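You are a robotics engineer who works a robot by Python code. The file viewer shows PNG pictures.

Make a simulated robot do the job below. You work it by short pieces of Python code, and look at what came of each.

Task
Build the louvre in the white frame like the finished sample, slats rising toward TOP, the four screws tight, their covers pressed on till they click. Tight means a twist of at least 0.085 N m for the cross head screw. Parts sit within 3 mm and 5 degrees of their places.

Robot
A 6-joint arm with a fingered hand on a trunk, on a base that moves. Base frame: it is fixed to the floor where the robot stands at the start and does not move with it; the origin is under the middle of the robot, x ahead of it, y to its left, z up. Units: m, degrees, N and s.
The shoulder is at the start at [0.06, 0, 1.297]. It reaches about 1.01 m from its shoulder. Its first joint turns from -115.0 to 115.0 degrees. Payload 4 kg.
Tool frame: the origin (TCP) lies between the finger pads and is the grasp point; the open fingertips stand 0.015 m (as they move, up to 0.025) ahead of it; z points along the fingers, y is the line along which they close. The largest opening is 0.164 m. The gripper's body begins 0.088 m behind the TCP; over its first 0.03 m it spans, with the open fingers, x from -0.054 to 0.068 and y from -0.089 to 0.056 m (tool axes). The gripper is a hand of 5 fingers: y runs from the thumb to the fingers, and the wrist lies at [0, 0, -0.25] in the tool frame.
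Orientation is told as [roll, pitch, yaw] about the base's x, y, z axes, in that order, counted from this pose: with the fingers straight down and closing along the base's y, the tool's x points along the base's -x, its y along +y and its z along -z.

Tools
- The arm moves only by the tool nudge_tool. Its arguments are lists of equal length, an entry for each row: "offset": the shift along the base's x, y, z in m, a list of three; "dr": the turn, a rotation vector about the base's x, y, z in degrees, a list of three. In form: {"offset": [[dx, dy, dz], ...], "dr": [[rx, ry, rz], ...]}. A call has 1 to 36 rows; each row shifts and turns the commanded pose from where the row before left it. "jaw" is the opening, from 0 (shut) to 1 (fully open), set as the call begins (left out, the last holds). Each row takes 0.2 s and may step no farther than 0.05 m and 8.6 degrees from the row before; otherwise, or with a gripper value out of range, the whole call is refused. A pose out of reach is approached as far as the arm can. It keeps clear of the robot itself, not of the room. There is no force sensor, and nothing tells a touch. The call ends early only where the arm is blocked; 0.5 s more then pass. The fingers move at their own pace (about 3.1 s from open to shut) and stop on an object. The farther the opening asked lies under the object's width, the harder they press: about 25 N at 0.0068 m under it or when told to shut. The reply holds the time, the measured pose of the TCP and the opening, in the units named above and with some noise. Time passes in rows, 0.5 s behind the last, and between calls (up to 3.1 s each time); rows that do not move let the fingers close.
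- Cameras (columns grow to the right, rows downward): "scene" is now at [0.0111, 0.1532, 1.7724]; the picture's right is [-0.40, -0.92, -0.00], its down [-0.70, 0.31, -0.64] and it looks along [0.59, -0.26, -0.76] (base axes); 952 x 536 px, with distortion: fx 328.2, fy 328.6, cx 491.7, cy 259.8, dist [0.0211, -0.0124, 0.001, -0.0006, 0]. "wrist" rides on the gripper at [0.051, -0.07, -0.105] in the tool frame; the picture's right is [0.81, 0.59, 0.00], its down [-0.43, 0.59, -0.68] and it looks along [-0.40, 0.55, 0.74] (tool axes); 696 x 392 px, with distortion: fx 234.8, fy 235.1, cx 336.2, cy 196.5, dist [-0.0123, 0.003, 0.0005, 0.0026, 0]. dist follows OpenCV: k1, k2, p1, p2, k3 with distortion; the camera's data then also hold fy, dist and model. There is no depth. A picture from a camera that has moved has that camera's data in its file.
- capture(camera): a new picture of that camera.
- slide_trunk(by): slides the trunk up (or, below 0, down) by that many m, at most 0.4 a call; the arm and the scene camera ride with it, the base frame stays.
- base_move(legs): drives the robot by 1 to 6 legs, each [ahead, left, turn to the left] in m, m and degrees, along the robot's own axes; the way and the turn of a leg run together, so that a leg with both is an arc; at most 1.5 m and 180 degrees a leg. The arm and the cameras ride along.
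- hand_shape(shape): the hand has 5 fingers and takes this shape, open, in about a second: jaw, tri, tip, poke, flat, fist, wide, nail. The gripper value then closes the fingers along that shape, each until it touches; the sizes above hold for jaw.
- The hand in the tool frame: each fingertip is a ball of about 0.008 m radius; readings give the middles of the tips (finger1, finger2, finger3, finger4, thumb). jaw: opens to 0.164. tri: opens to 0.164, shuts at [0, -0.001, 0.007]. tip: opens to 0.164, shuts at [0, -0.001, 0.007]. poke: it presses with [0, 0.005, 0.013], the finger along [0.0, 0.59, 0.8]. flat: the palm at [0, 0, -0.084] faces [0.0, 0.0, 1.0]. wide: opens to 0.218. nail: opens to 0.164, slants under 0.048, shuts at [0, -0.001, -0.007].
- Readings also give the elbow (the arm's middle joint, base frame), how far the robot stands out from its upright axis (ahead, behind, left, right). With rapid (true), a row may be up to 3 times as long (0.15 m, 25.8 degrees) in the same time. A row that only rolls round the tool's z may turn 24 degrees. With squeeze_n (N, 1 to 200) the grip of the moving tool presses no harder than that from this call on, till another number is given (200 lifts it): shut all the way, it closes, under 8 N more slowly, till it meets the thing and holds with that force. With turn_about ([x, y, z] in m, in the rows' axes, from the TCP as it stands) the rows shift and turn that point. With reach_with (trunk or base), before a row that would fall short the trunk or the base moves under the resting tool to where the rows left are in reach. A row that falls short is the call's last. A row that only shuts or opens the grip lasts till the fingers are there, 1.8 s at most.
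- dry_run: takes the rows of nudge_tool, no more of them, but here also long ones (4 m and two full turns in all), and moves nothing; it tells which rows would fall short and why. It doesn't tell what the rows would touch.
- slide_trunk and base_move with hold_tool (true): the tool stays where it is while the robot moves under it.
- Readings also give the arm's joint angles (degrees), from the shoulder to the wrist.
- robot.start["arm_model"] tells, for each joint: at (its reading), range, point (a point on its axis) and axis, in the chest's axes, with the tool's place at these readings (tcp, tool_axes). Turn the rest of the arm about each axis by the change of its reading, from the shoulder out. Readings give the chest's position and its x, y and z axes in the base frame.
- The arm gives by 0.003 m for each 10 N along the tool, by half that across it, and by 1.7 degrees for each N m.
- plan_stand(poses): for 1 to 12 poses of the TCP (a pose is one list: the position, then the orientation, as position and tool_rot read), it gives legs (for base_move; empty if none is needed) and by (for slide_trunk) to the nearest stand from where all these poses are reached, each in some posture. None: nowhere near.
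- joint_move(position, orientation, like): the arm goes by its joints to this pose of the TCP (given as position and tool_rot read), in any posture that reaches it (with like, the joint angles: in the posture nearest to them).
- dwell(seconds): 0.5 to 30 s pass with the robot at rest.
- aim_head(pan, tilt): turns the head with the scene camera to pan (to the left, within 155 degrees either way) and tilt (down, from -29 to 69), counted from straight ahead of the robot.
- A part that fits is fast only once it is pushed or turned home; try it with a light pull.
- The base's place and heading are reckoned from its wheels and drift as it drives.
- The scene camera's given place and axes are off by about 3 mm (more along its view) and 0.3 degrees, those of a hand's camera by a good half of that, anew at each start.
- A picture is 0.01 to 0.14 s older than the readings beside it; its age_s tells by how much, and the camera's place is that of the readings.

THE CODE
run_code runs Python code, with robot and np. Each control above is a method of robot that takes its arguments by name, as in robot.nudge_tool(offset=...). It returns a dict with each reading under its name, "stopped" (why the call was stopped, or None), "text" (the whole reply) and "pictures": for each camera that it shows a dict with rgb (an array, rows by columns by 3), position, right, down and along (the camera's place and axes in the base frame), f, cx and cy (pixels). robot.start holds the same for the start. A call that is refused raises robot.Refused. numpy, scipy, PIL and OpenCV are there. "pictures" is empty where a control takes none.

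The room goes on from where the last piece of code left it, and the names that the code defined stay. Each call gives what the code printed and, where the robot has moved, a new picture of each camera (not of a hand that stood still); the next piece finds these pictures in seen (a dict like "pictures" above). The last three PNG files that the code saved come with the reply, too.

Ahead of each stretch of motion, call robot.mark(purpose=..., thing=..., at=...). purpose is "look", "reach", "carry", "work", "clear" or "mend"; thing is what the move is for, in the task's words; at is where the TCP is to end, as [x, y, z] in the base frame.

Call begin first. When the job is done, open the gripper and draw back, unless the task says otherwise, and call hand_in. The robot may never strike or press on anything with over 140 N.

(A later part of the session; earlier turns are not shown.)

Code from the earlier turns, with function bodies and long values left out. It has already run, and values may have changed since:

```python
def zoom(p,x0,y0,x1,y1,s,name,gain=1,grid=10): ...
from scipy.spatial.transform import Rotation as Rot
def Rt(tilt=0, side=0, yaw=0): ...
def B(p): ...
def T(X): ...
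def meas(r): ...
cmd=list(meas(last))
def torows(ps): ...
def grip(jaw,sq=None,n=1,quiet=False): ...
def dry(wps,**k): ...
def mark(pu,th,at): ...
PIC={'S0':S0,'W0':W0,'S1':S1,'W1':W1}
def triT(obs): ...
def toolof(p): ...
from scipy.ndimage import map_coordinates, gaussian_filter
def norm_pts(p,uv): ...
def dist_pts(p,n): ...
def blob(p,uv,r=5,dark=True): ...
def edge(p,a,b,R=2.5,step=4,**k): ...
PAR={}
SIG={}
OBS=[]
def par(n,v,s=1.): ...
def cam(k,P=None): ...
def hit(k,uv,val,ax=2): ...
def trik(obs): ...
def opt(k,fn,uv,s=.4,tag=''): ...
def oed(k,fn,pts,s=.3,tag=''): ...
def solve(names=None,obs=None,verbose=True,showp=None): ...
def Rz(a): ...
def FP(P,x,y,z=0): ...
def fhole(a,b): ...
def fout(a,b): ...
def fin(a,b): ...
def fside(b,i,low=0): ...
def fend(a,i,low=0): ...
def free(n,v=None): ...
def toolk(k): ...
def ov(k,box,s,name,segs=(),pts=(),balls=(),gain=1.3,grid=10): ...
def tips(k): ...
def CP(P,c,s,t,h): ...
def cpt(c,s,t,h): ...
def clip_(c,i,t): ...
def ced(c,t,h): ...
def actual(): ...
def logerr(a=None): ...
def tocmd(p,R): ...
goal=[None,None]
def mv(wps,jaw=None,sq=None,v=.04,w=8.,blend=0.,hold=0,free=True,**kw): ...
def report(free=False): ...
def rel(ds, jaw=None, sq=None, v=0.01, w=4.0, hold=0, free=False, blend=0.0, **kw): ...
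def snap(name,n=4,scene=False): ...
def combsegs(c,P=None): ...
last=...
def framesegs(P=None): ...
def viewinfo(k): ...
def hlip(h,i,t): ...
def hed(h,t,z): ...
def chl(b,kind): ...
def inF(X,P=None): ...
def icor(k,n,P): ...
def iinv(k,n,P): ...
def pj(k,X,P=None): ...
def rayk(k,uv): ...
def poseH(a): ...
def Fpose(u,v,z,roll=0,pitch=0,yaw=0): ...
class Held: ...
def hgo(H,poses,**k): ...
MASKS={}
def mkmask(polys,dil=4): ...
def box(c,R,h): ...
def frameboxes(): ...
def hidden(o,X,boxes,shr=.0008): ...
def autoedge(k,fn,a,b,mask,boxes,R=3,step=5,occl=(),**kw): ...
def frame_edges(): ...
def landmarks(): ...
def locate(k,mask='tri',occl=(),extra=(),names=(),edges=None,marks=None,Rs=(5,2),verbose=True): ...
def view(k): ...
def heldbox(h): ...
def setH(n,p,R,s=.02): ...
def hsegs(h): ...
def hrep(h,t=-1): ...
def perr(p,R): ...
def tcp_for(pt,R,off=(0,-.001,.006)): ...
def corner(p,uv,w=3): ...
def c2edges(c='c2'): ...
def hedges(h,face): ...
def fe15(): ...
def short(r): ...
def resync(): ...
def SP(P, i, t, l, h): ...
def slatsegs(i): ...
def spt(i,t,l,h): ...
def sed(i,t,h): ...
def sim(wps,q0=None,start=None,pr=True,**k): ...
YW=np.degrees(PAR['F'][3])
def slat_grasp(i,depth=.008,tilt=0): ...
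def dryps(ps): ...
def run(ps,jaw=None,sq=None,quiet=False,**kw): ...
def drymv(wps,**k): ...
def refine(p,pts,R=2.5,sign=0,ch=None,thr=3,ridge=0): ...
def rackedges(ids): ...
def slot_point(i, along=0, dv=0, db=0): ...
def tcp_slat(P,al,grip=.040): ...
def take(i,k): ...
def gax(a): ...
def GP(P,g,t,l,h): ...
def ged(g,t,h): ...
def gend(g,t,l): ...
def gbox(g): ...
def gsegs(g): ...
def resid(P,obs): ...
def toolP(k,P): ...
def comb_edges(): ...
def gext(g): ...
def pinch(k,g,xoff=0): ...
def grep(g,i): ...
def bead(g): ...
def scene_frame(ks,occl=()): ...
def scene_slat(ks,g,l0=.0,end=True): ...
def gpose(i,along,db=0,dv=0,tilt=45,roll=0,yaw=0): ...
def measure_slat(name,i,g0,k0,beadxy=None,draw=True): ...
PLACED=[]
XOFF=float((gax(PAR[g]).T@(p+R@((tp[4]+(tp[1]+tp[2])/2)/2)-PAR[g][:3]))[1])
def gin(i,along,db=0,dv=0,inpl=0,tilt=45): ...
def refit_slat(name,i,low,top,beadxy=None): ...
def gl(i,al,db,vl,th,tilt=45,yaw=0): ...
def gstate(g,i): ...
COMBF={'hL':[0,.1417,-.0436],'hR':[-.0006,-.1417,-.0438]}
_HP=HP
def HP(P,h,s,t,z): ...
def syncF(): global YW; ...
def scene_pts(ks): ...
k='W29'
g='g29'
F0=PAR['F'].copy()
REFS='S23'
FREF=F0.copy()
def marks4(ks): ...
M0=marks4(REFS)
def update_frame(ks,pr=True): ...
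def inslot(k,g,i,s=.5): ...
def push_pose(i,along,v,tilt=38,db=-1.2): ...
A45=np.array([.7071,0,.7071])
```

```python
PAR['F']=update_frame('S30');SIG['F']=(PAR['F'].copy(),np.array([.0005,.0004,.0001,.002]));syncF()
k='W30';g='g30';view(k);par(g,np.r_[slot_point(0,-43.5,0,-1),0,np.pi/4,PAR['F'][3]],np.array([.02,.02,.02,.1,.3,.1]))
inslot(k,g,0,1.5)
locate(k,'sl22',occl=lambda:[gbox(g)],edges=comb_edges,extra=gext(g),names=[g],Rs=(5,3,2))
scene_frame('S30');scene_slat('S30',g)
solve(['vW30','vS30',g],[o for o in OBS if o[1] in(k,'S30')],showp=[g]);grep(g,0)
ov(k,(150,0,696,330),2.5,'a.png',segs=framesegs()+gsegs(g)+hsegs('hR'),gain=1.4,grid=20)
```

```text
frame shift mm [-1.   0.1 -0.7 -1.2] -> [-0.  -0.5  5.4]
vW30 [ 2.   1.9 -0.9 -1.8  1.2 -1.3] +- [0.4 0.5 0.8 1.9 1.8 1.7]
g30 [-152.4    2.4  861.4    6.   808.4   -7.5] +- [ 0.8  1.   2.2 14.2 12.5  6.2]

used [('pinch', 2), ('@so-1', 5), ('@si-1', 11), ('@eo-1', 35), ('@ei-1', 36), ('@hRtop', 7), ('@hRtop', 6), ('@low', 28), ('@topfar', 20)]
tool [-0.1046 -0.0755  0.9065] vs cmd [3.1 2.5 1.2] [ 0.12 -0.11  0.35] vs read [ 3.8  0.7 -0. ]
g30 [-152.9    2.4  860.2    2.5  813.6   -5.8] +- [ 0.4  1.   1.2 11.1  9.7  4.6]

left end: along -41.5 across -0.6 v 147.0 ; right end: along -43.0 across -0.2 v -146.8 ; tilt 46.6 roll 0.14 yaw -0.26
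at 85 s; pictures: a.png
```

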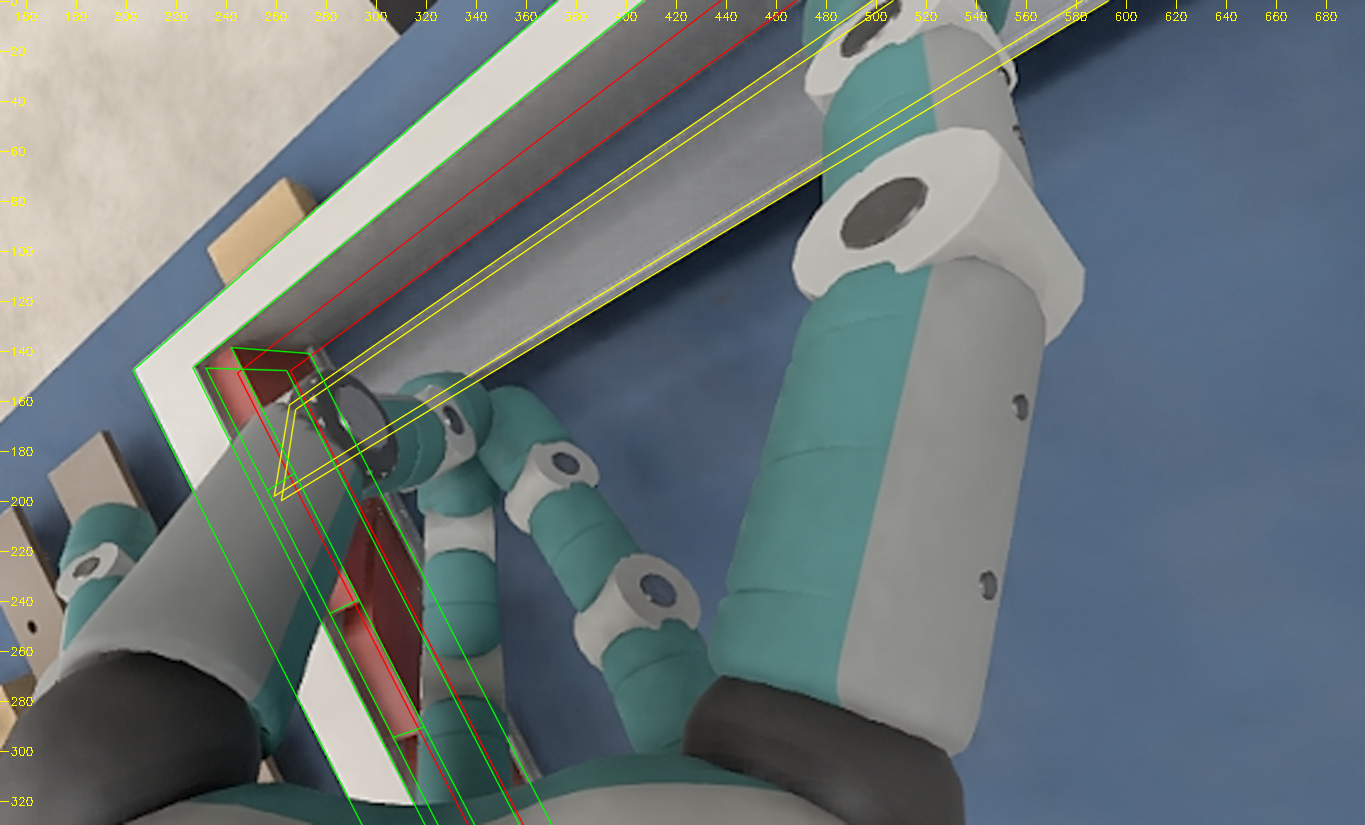

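```python
BT=np.array([[0,1,0],[1,0,0],[0,0,-1.]])
def perr(p,R): return np.array([-.0005 if p[1]>.25 else .0005,0,.0007,0,0,np.radians(.25)])
def inhand(k,g):
    p,R=viewinfo(k);return R.T@(PAR[g][:3]-p),R.T@gax(PAR[g])
IH=inhand('W23','g23');IH=(IH[0]-IH[1][:,2]*(-.002),IH[1]);print(IH)
def tool_for(p,R,ih=None):
    a,Q=ih or IH;Rt_=R@Q.T;return p-Rt_@a,Rt_
def fetch(i,via,depth=.010):
    pg,Rg=slat_grasp(i,depth);mark('reach','slat %d'%(i+1),pg)
    wp=via+[(pg+[0,-.012,.05],Rg),(pg+[0,0,.022],Rg),(pg,Rg)]
    mv(wp,v=[.02]+[.045]*(len(via)-1)+[.04,.02,.009],blend=.7,hold=1,jaw=.115)
    grip(0,sq=20,quiet=True);print(last['fingertips'])
    return pg,Rg
def carry(i,pg,Rg,pose):
    pi,Ri=tool_for(*pose);mark('carry','slat %d'%(i+1),pi-A45*.03)
    al=np.degrees(np.arctan2(-Ri[0,2],-Ri[2,2]))
    wp=[(pg+[0,0,.028],Rg),(pg+[.002,-.005,.064],Rg),((.45*pg[0]+.55*pi[0]-.005,.22,.968),Rt(al*.65,0,YW)),(pi+[.003,.012,.022],Ri),(pi+[0.002,0,.008],Ri),(pi,Ri)]
    mv(wp,v=[.014,.03,.045,.04,.012,.006],blend=.7,hold=2)
def first_measure(name,i,pose,scene=True):
    k='W'+name;g='g'+name;snap(name,scene=True);view(k)
    def setg(P_,Rg_):
        e=Rot.from_matrix(Rg_).as_euler('ZXY');par(g,np.r_[P_,e[1],e[2],e[0]],np.array([.02,.02,.02,.1,.3,.1]))
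    setg(*pose);SIG['F']=(PAR['F'].copy(),np.array([.0015,.0015,.0001,.004]))
    locate(k,'sl',occl=lambda:[gbox(g)]+PLACED,edges=comb_edges,names=['F'],Rs=(6,3,2),verbose=False);syncF()
    p,R=viewinfo(k);setg(p+R@IH[0],R@IH[1]);pinch(k,g,XOFF)
    for Rr in(14,7):
        OBS[:]=[o for o in OBS if not(o[1]==k and o[5] in('@low','@topfar'))]
        for fn,a,b,t,kw in gext(g)():
            q=autoedge(k,fn,a,b,MASKS['sl'],[],Rr,step=5)
            if len(q)>3: oed(k,fn,q,.3,'@'+t)
        solve([g],[o for o in OBS if o[1]==k],verbose=False)
    finish_measure(name,i);return k,g
def finish_measure(name,i,beadxy=None):
    k='W'+name;g='g'+name
    if beadxy is not None:
        OBS[:]=[o for o in OBS if not(o[1]==k and o[5]=='bead')];opt(k,bead(g),beadxy,.6,'bead');pinch(k,g,XOFF,2.5)
    locate(k,'sl',occl=lambda:[gbox(g)]+PLACED,edges=comb_edges,extra=gext(g),names=[g,'F'],Rs=(3,2),verbose=False);syncF()
    scene_frame('S'+name);scene_slat('S'+name,g)
    obs=[o for o in OBS if o[1] in(k,'S'+name)];solve(['v'+k,'vS'+name,g],obs,showp=[g]);grep(g,i)
    print([(o[5],len(o[3])) for o in obs],'F',PAR['F'])
    p,R=viewinfo(k);print('tool vs cmd',np.round((p-PIC[k]['cmd'][0])*1e3,1),'in hand',np.round(Rot.from_matrix(R.T@gax(PAR[g])@BT).as_rotvec(degrees=True),2),np.round(R.T@(GP(PAR,g,0,0,1)-p)*1e3,1))
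    ov(k,(270,0,696,240),3.2,'a.png',segs=gsegs(g)+[e[1:3] for e in comb_edges()],pts=[bead(g)(PAR)],gain=1.,grid=20)
    uv=pj(k,bead(g)(PAR))[0];x,y=int(np.clip(uv[0],30,665)),int(np.clip(uv[1],22,360));print('bead at',uv);zoom(PIC[k],x-30,y-22,x+30,y+22,14,'b.png',gain=1.,grid=5)
def pinch(k,g,xoff=0,sx=.7):
    tp=np.array(PIC[k]['reading']['fingertips']);c=(tp[4]+(tp[1]+tp[2])/2)/2
    def f(P):
        p,R=toolP(k,P);a=P[g];Q=gax(a);X=Q.T@(p+R@c-a[:3]);return [X[0]/.5,(X[1]-xoff)/sx]
    OBS[:]=[o for o in OBS if not(o[1]==k and o[5]=='pinch')];OBS.append(('c',k,f,np.zeros(2),1.,'pinch'))
def placed(i): p,R=gpose(i,-42.5,-.5);d=PAR['sd'];return box(p+R[:,2]*d[2]/2,R,[d[1],d[0],d[2]/2])
PLACED=[placed(0)];XOFF=.0003
pg,Rg=fetch(1,[(goal[0]+[.012,.004,.03],goal[1]),((-.10,.18,.965),Rt(22,0,YW))])
snap('31',scene=True)
pose=gpose(1,13);carry(1,pg,Rg,pose)
k,g=first_measure('32',1,pose)
```

```text
(array([ 0.0014, -0.0041,  0.0364]), array([[ 0.0151,  0.9982, -0.0576],
       [ 0.988 , -0.0061,  0.1546],
       [ 0.154 , -0.0592, -0.9863]]))
t 89.5 p [-0.1464  0.3924  0.8909] off mm [-0.7 -0.5 -1.3] deg [-0.   -0.07 -0.04] w 0.019 stop None
[[0.1094, -0.036, -0.0085], [0.0052, 0.0073, 0.0088], [-0.0048, 0.0061, 0.007], [-0.1079, -0.035, -0.0068], [0.0003, -0.0068, 0.005]]
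t 94.8 p [-0.0472  0.0005  0.9251] off mm [ 0.1 -2.4 -1.4] deg [ 0.24 -0.22 -0.3 ] w 0.0 stop None
g32 [-69.2  -0.2 898.8 -27.1 758.8  -3.6] +- [0.2 0.7 0.6 9.9 6.5 1.5]
W32 @hLtop -0.5/0.2
left end: along 12.1 across -5.8 v 145.4 ; right end: along 17.9 across -0.3 v -148.2 ; tilt 43.5 roll -1.55 yaw 0.04
[('pinch', 2), ('@so-1', 14), ('@si-1', 14), ('@eo-1', 32), ('@ei-1', 34), ('@si1', 13), ('@hLtop', 11), ('@hLtop', 12), ('@hLlip', 8), ('@hLtop', 11), ('@hRtop', 5), ('@hRtop', 5), ('@hRtop', 4), ('@hRtop', 5), ('@h-1-1', 2), ('@s1n', 2), ('@s2n', 2), ('@low', 29), ('@topfar', 39), ('hole', 2), ('hole', 2), ('fr', 22), ('fr', 12), ('sl', 14), ('sl', 9)] F [-0.0117  0.0009  0.8951 -0.0043]
tool vs cmd [ 1.  -2.  -0.6] in hand [7.56 1.86 0.54] [-0.6  2.8 -6.8]
bead at [648.0468  34.8256]
at 95 s; pictures: scene, wrist, a.png, b.png
```

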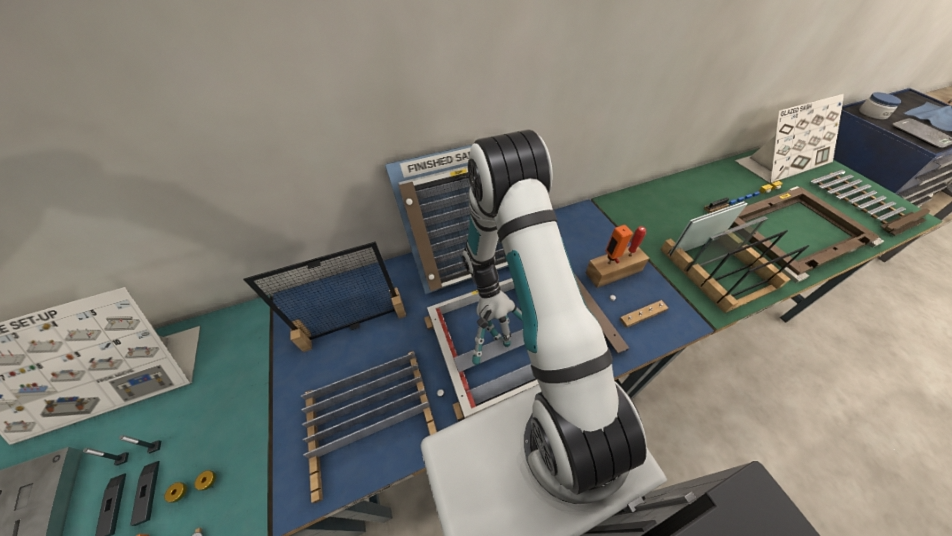

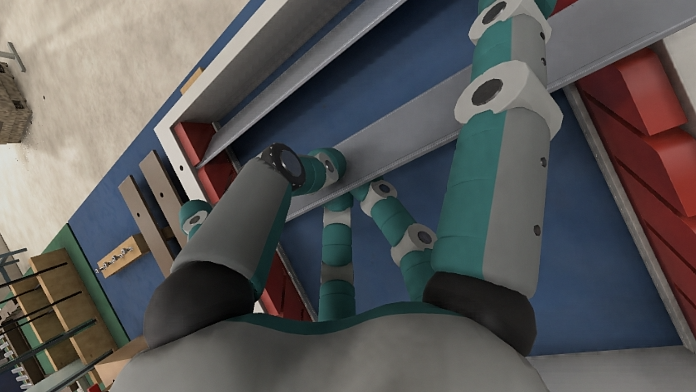

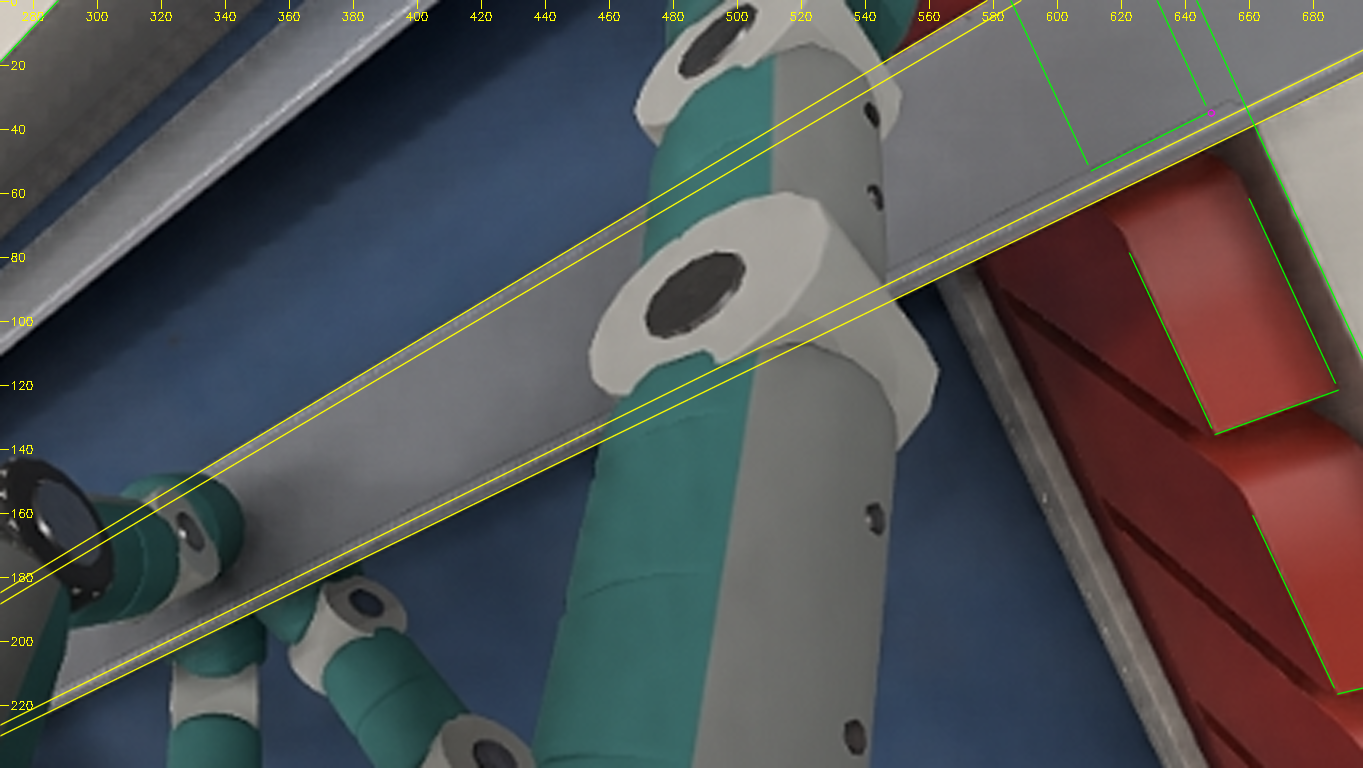

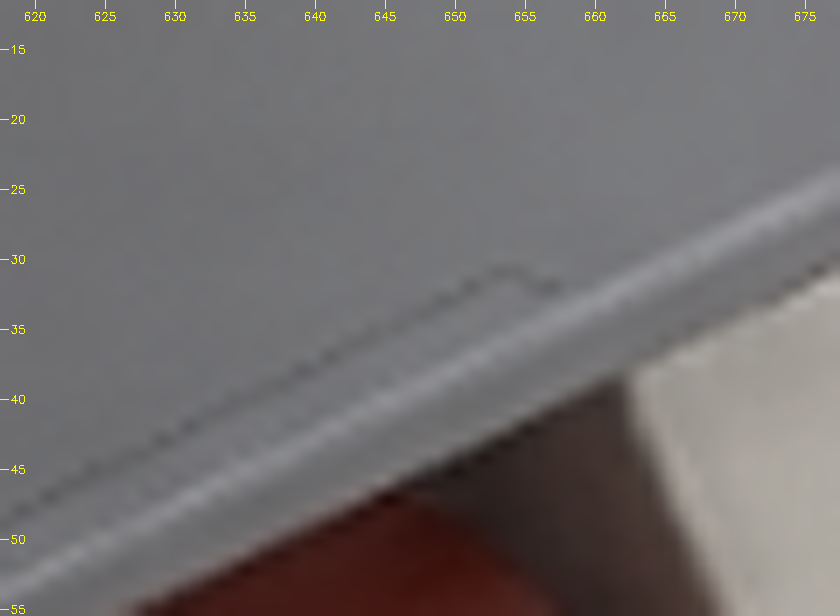

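```python
def rack_fit(name,i,draw=True):
    k='W'+name;view(k);ids=range(i+1,7)
    def ext():
        E=rackedges(ids)()
        for j in ids: E.append(((lambda j:lambda P:(SP(P,j,-1,1,0),SP(P,j,-1,1,1)))(j),SP(PAR,j,-1,1,.03),SP(PAR,j,-1,1,.42),'end%d'%j,{'step':3}))
        return E
    locate(k,'sl22',occl=[heldbox('hR'),heldbox('hL')]+PLACED,extra=ext,marks=[],edges=lambda:[],Rs=(5,3,2))
    p,R=viewinfo(k);tp=np.array(PIC[k]['reading']['fingertips']);c=(tp[4]+(tp[1]+tp[2])/2)/2
    xo=float((p+R@c-SP(PAR,i,0,0,0))@Rz(PAR['rk'][0])[:,1]);print('pinch x',xo*1e3,'tips c',c,'depth',(SP(PAR,i,0,0,0)-p-R@c)[2])
    Xb=SP(PAR,i,-1,.1282/PAR['sd'][0],.0016/PAR['sd'][2]);uv=pj(k,Xb)[0];print('bead',uv)
    if draw: ov(k,(570,0,696,200),6,'c.png',segs=sum([slatsegs(j) for j in range(i,7)],[]),pts=[Xb],gain=1.3)
    return xo
XOFF=rack_fit('31',1)
k='W32';opt(k,bead(g),(654.2,30.5),.6,'bead');pinch(k,g,XOFF,.5)
finish_measure('32',1)
ov('S32',(435,325,485,385),16,'b.png',segs=gsegs(g)+framesegs()[:4]+framesegs()[8:12],gain=1.,grid=5)
```

```text
vW31 [-5.1 -0.1 -2.2 -0.8  2.7 -2.3] +- [0.5 0.4 0.2 1.5 1.3 1. ]
W31 @top2 0.9/0.2 | W31 @top3 -1.0/0.7 | W31 @top4 -0.5/0.3 | W31 @end2 -0.6/0.6 | W31 @end3 1.4/0.2 | W31 @end6 -0.5/0.2
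used [('@top2', 18), ('@top3', 24), ('@top4', 17), ('@top5', 12), ('@top6', 11), ('@end2', 12), ('@end3', 9), ('@end4', 9), ('@end5', 8), ('@end6', 7)]
tool [-0.1501  0.3895  0.8921] vs cmd [-4.8 -3.4  0.6] [-0.04 -0.13  0.41] vs read [-4.3 -2.7  1. ]
pinch x -3.208601060476193 tips c [ 0.0003 -0.      0.0065] depth 0.01039960178522632
bead [644.153   21.7038]
g32 [-69.2   1.5 898.8 -30.  759.8  -3.2] +- [0.2 0.5 0.6 9.3 6.2 1.5]
W32 bead [0.4 1. ] | W32 pinch 1.6/1.8 | W32 @hLtop -0.5/0.2
left end: along 11.8 across -6.1 v 147.1 ; right end: along 18.2 across -0.1 v -146.4 ; tilt 43.5 roll -1.72 yaw 0.07
[('bead', 2), ('pinch', 2), ('@so-1', 14), ('@si-1', 14), ('@eo-1', 32), ('@ei-1', 34), ('@si1', 13), ('@hLtop', 11), ('@hLtop', 12), ('@hLlip', 8), ('@hLtop', 11), ('@hRtop', 5), ('@hRtop', 5), ('@hRtop', 4), ('@hRtop', 5), ('@h-1-1', 2), ('@s1n', 2), ('@s2n', 2), ('@low', 29), ('@topfar', 38), ('hole', 2), ('hole', 2), ('fr', 22), ('fr', 12), ('sl', 14), ('sl', 8)] F [-0.0117  0.0009  0.8951 -0.0043]
tool vs cmd [ 1.  -2.  -0.6] in hand [7.61 1.72 0.63] [ 1.2  2.8 -6.9]
bead at [654.6165  31.4603]
at 95 s; pictures: c.png, a.png, b.png
```

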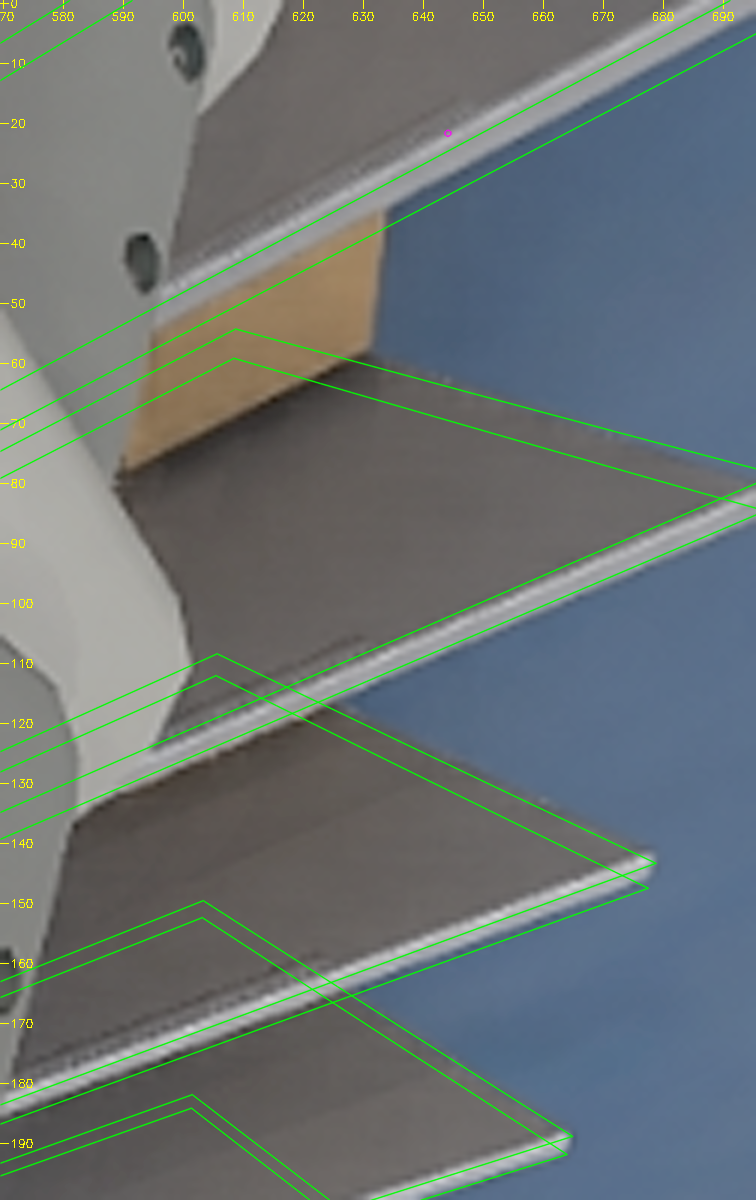

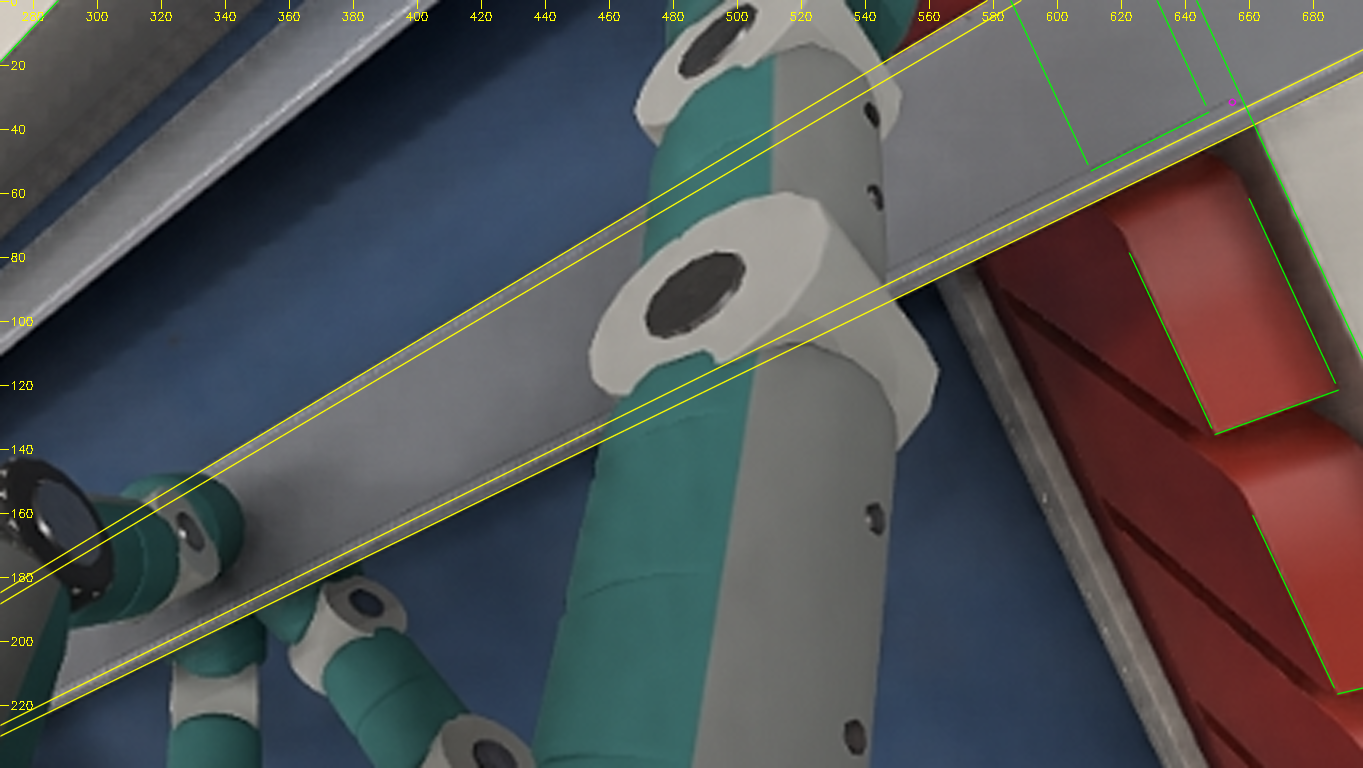

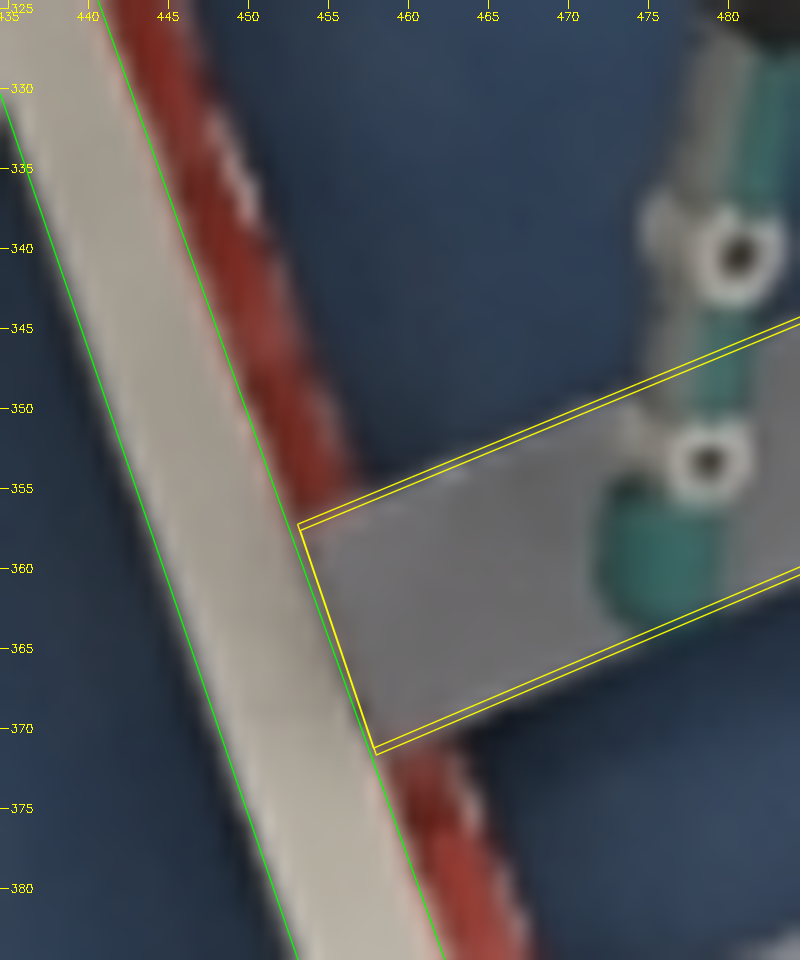

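```python
def xoff_of(k,g):
    p,R=viewinfo(k);tp=np.array(PIC[k]['reading']['fingertips']);return float((gax(PAR[g]).T@(p+R@((tp[4]+(tp[1]+tp[2])/2)/2)-PAR[g][:3]))[1])
def find_bead(k,k0,uv0,guess):
    a=PIC[k0]['rgb'].astype(np.float32).mean(2);b=PIC[k]['rgb'].astype(np.float32).mean(2)
    hp=lambda x:x-gaussian_filter(x,2.5);a,b=hp(a),hp(b)
    # band along the bead line only
    t=np.array([.88,-.47]);n=np.array([.47,.88]);S,N=np.meshgrid(np.arange(-9,9.1,.5),np.arange(-3,2.6,.5))
    xy=lambda c:[c[1]+S*t[1]+N*n[1],c[0]+S*t[0]+N*n[0]]
    T_=map_coordinates(a,xy(uv0),order=1);T_=(T_-T_.mean())/T_.std();best=(-9,None)
    for ds in np.arange(-12,12.1,.25):
        for dn in np.arange(-2.5,2.6,.25):
            c=guess+ds*t+dn*n
            if c[0]>688 or c[1]<7: continue
            I=map_coordinates(b,xy(c),order=1);sc=((I-I.mean())*T_).mean()/(I.std()+1e-6)
            if sc>best[0]: best=(sc,c)
    return best
def remeasure(name,i,k0,g0):
    k='W'+name;g='g'+name;snap(name,scene=True);view(k)
    p0,R0=viewinfo(k0);c0=PIC[k0]['cmd'];c1=PIC[k]['cmd']
    def setg(P_,Rg_):
        e=Rot.from_matrix(Rg_).as_euler('ZXY');par(g,np.r_[P_,e[1],e[2],e[0]],np.array([.02,.02,.02,.1,.3,.1]))
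    Q=c1[1]@c0[1].T;setg(p0+(c1[0]-c0[0])+Q@(PAR[g0][:3]-p0),Q@gax(PAR[g0]))
    SIG['F']=(PAR['F'].copy(),np.array([.0004,.0004,.0001,.001]))
    locate(k,'sl',occl=lambda:[gbox(g)]+PLACED,edges=comb_edges,Rs=(6,3,2),verbose=False)
    p1,R1=viewinfo(k);Q=R1@R0.T;setg(p1+Q@(PAR[g0][:3]-p0),Q@gax(PAR[g0]));pinch(k,g,XOFF,.6)
    for Rr in(16,8):
        OBS[:]=[o for o in OBS if not(o[1]==k and o[5] in('@low','@topfar'))]
        for fn,a,b,t,kw in gext(g)():
            q=autoedge(k,fn,a,b,MASKS['sl'],[],Rr,step=5)
            if len(q)>3: oed(k,fn,q,.3,'@'+t)
        solve([g],[o for o in OBS if o[1]==k],verbose=False)
    add_bead(k,g);finish_measure(name,i);return k,g
def add_bead(k,g):
    uv=pj(k,bead(g)(PAR))[0]
    if uv[0]<690 and uv[1]>5:
        sc,c=find_bead(k,'W32',np.array([654.2,30.5]),uv);print('bead score %.2f'%sc,c)
        if sc>.7: opt(k,bead(g),c,.6,'bead')
XOFF=xoff_of(k,g);print(XOFF)
H=Held(PAR[g][:3].copy(),gax(PAR[g]),k)
hgo(H,[gpose(1,13.5,-1.2),gpose(1,10.5,-1.2)],v=.003,w=1.5,hold=2)
k,g=remeasure('33',1,k,g)
```

```text
-0.0015038261163628063
t 96.5 p [-0.0516  0.0015  0.9231] off mm [-0.9  1.9  0.4] deg [-0.48  0.17 -0.05] w 0.0 stop None
bead score 0.89 [649.6754  30.6722]
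g33 [-74.    1.3 897.5 -22.7 801.3   4.8] +- [0.2 0.4 0.6 7.9 5.5 1.5]
W33 bead [0.3 0.9] | W33 @hLtop -0.6/0.2
left end: along 7.3 across -1.9 v 146.7 ; right end: along 14.0 across 0.8 v -146.9 ; tilt 45.9 roll -1.30 yaw 0.55
[('pinch', 2), ('bead', 2), ('@so-1', 13), ('@si-1', 13), ('@eo-1', 35), ('@ei-1', 36), ('@si1', 13), ('@hLtop', 11), ('@hLtop', 12), ('@hLlip', 7), ('@hLtop', 11), ('@hRtop', 5), ('@hRtop', 5), ('@hRtop', 4), ('@h-1-1', 2), ('@s1n', 2), ('@s2n', 2), ('@low', 28), ('@topfar', 40), ('hole', 2), ('hole', 2), ('fr', 22), ('fr', 12), ('sl', 14), ('sl', 9)] F [-0.0116  0.0011  0.8951 -0.0047]
tool vs cmd [ 1.  -1.5 -0.4] in hand [8.32 0.75 0.92] [ 1.7  3.  -7. ]
bead at [650.0146  31.5364]
at 96 s; pictures: scene, wrist, a.png, b.png
```

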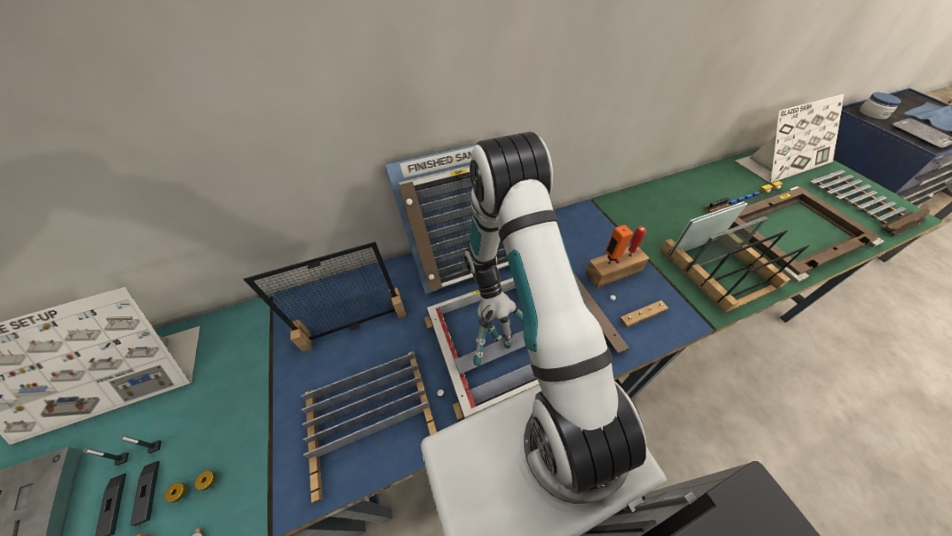

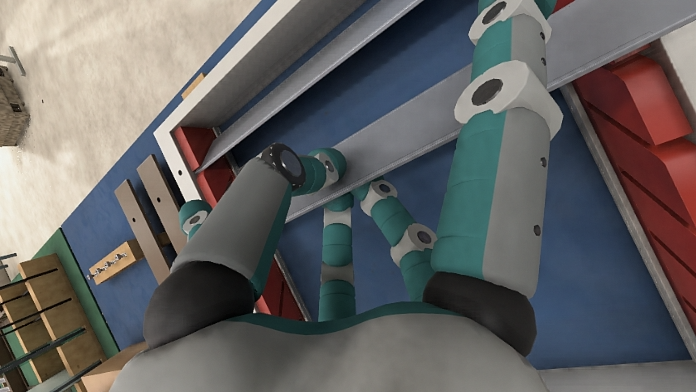

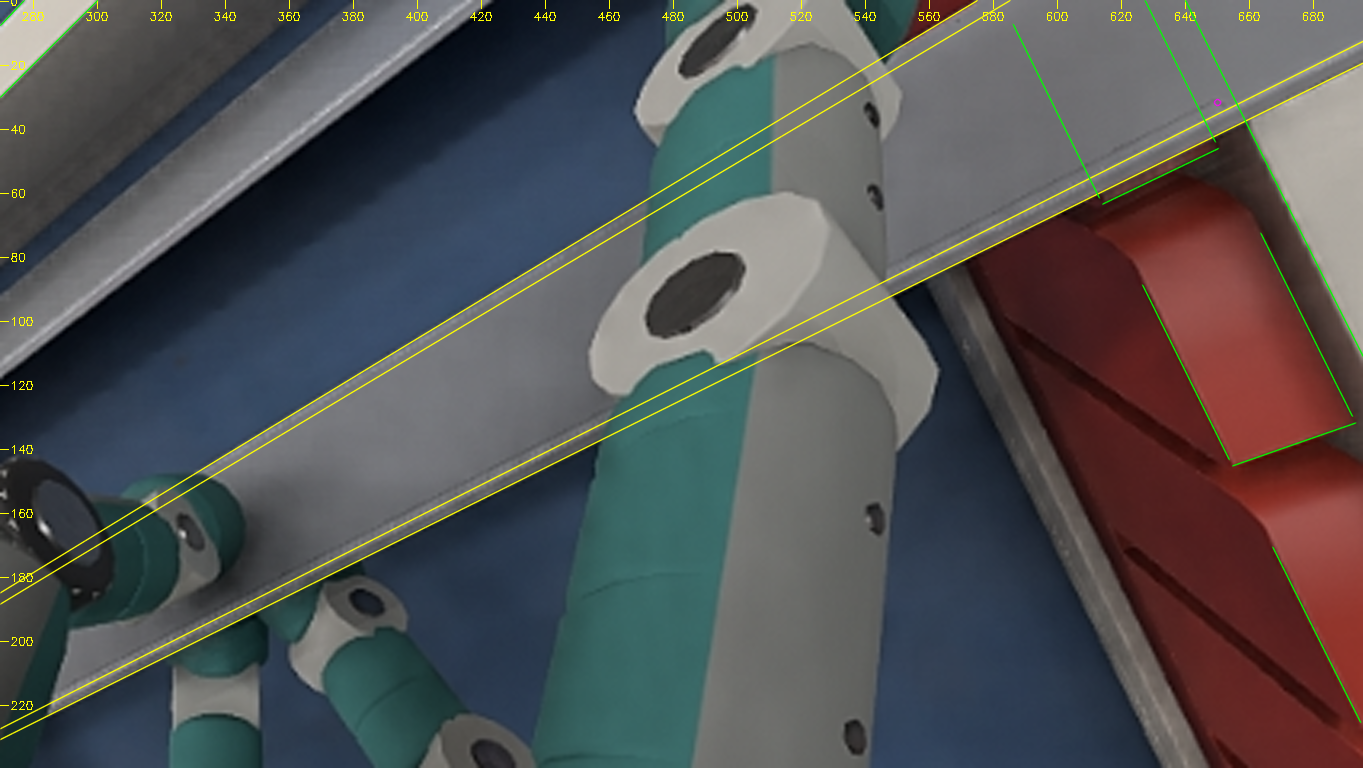

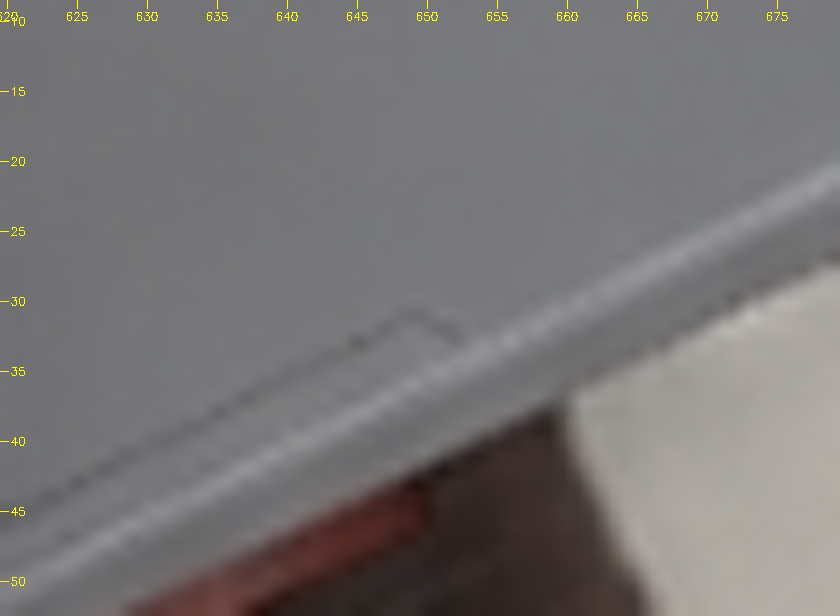

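```python
H=Held(PAR[g][:3].copy(),gax(PAR[g]),k)
hgo(H,[gin(1,7,-1.5,.1,.3),gin(1,-2,-1.5,.1,.5),gin(1,-9,-1,.1,.6),gin(1,-16,-.8,.1,.7)],v=[.003,.005,.006,.007],w=1.2,hold=0)
k,g=remeasure('34',1,k,g)
```

```text
t 99.1 p [-0.0705  0.0001  0.9032] off mm [-0.8  0.9 -1. ] deg [-0.11  0.01  0.1 ] w 0.0 stop None
bead score 0.87 [650.622   31.5486]
g34 [-93.4   1.2 877.6  14.5 780.6 -15.5] +- [0.2 0.4 0.6 8.1 5.5 1.5]
W34 bead [0.4 0.9] | W34 @hRtop 0.5/0.0
left end: along -14.6 across -0.4 v 146.5 ; right end: along -19.8 across -1.2 v -147.2 ; tilt 44.7 roll 0.83 yaw -0.61
[('pinch', 2), ('bead', 2), ('@so-1', 17), ('@si-1', 10), ('@eo-1', 41), ('@ei-1', 42), ('@hLtop', 6), ('@hLlip', 6), ('@hLtop', 6), ('@hRtop', 6), ('@hRtop', 6), ('@h-1-1', 2), ('@s1n', 2), ('@s2n', 2), ('@low', 29), ('@topfar', 39), ('hole', 2), ('hole', 2), ('fr', 22), ('fr', 12), ('sl', 14), ('sl', 8)] F [-0.0115  0.0012  0.895  -0.0048]
tool vs cmd [ 0.3 -1.6 -1.2] in hand [7.98 1.27 0.86] [ 1.2  2.8 -6.9]
bead at [650.9741  32.4075]
at 99 s; pictures: scene, wrist, a.png, b.png
```

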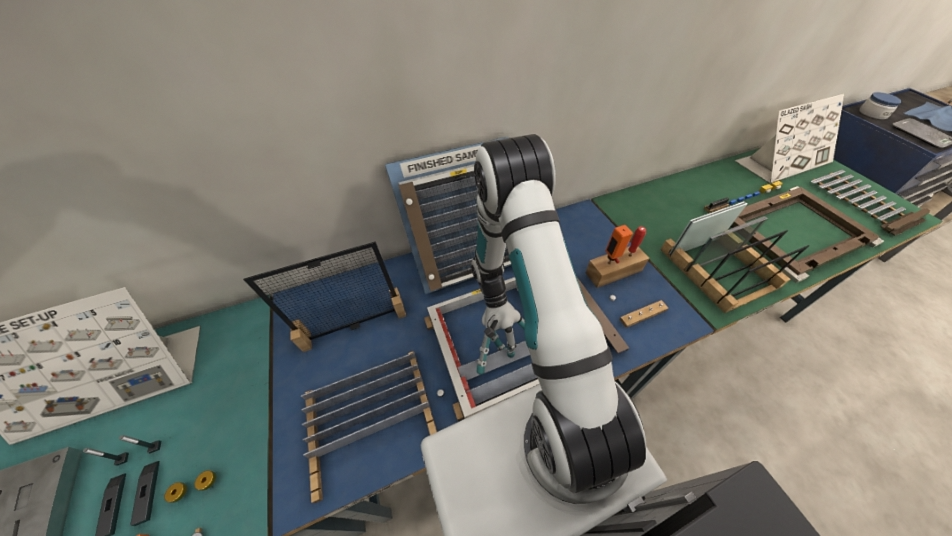

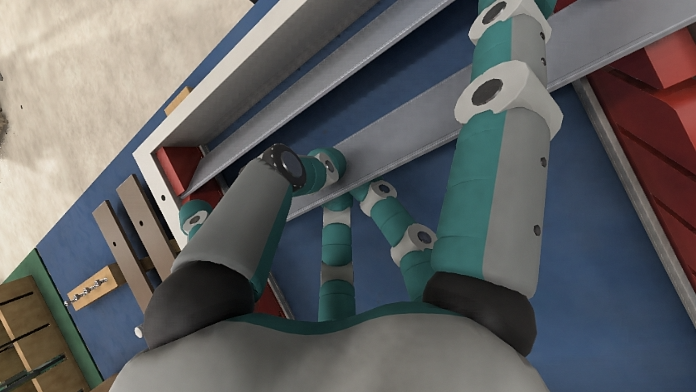

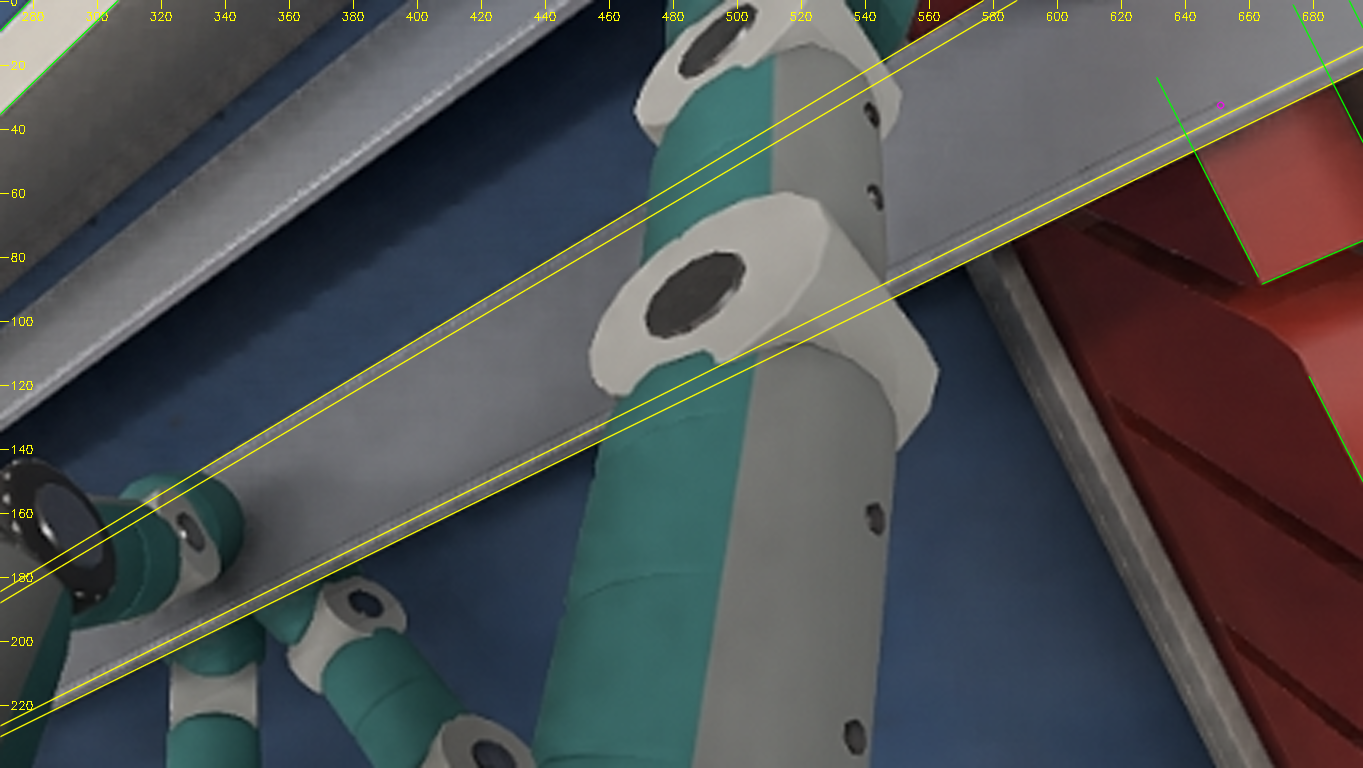

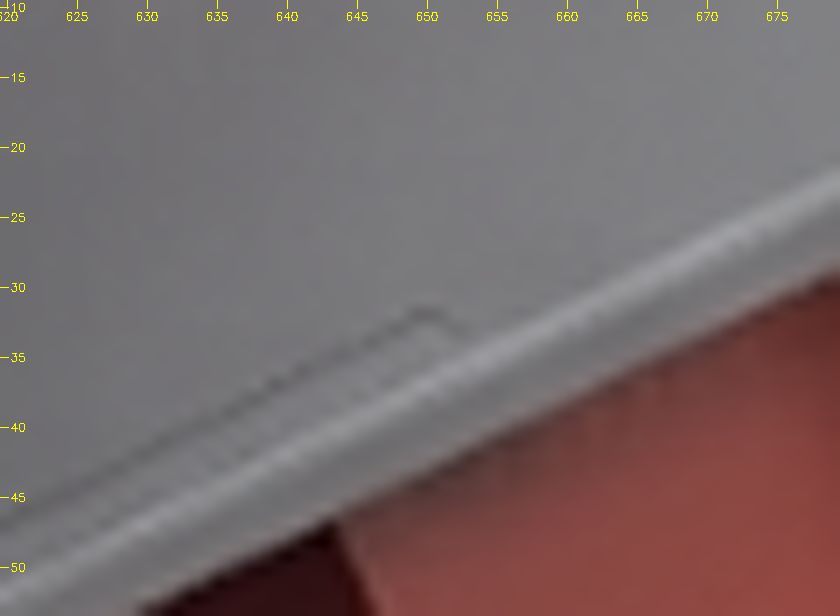

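```python
import inspect,time
H=Held(PAR[g][:3].copy(),gax(PAR[g]),k)
hgo(H,[gin(1,-22,-.8),gin(1,-28,-.7)],v=[.005,.006],w=1.2,hold=1)
k,g=remeasure('35',1,k,g)
```

```text
t 100.2 p [-0.0771  0.      0.8972] off mm [ 0.8 -0.2  1.4] deg [ 0.33 -0.19 -0.08] w 0.0 stop None
bead score 0.85 [653.3725  33.4584]
g35 [-100.6    2.4  871.3    4.1  791.   -11.5] +- [0.2 0.4 0.6 8.4 6.  1.6]
W35 bead [0.4 1.1] | W35 @hRtop 0.5/0.0
left end: along -25.7 across -0.5 v 147.6 ; right end: along -27.9 across 0.0 v -146.1 ; tilt 45.3 roll 0.23 yaw -0.37
[('pinch', 2), ('bead', 2), ('@so-1', 20), ('@si-1', 12), ('@eo-1', 43), ('@ei-1', 44), ('@hLtop', 12), ('@hRtop', 6), ('@hRtop', 6), ('@h-1-1', 2), ('@s1n', 2), ('@s2n', 2), ('@low', 28), ('@topfar', 40), ('hole', 2), ('hole', 2), ('fr', 22), ('fr', 12), ('sl', 14), ('sl', 8)] F [-0.0115  0.0012  0.895  -0.0051]
tool vs cmd [ 0.8 -1.1 -1. ] in hand [8.46 1.43 1.18] [ 1.1  2.6 -7.7]
bead at [653.7459  34.5179]
at 100 s; pictures: scene, wrist, a.png, b.png
```

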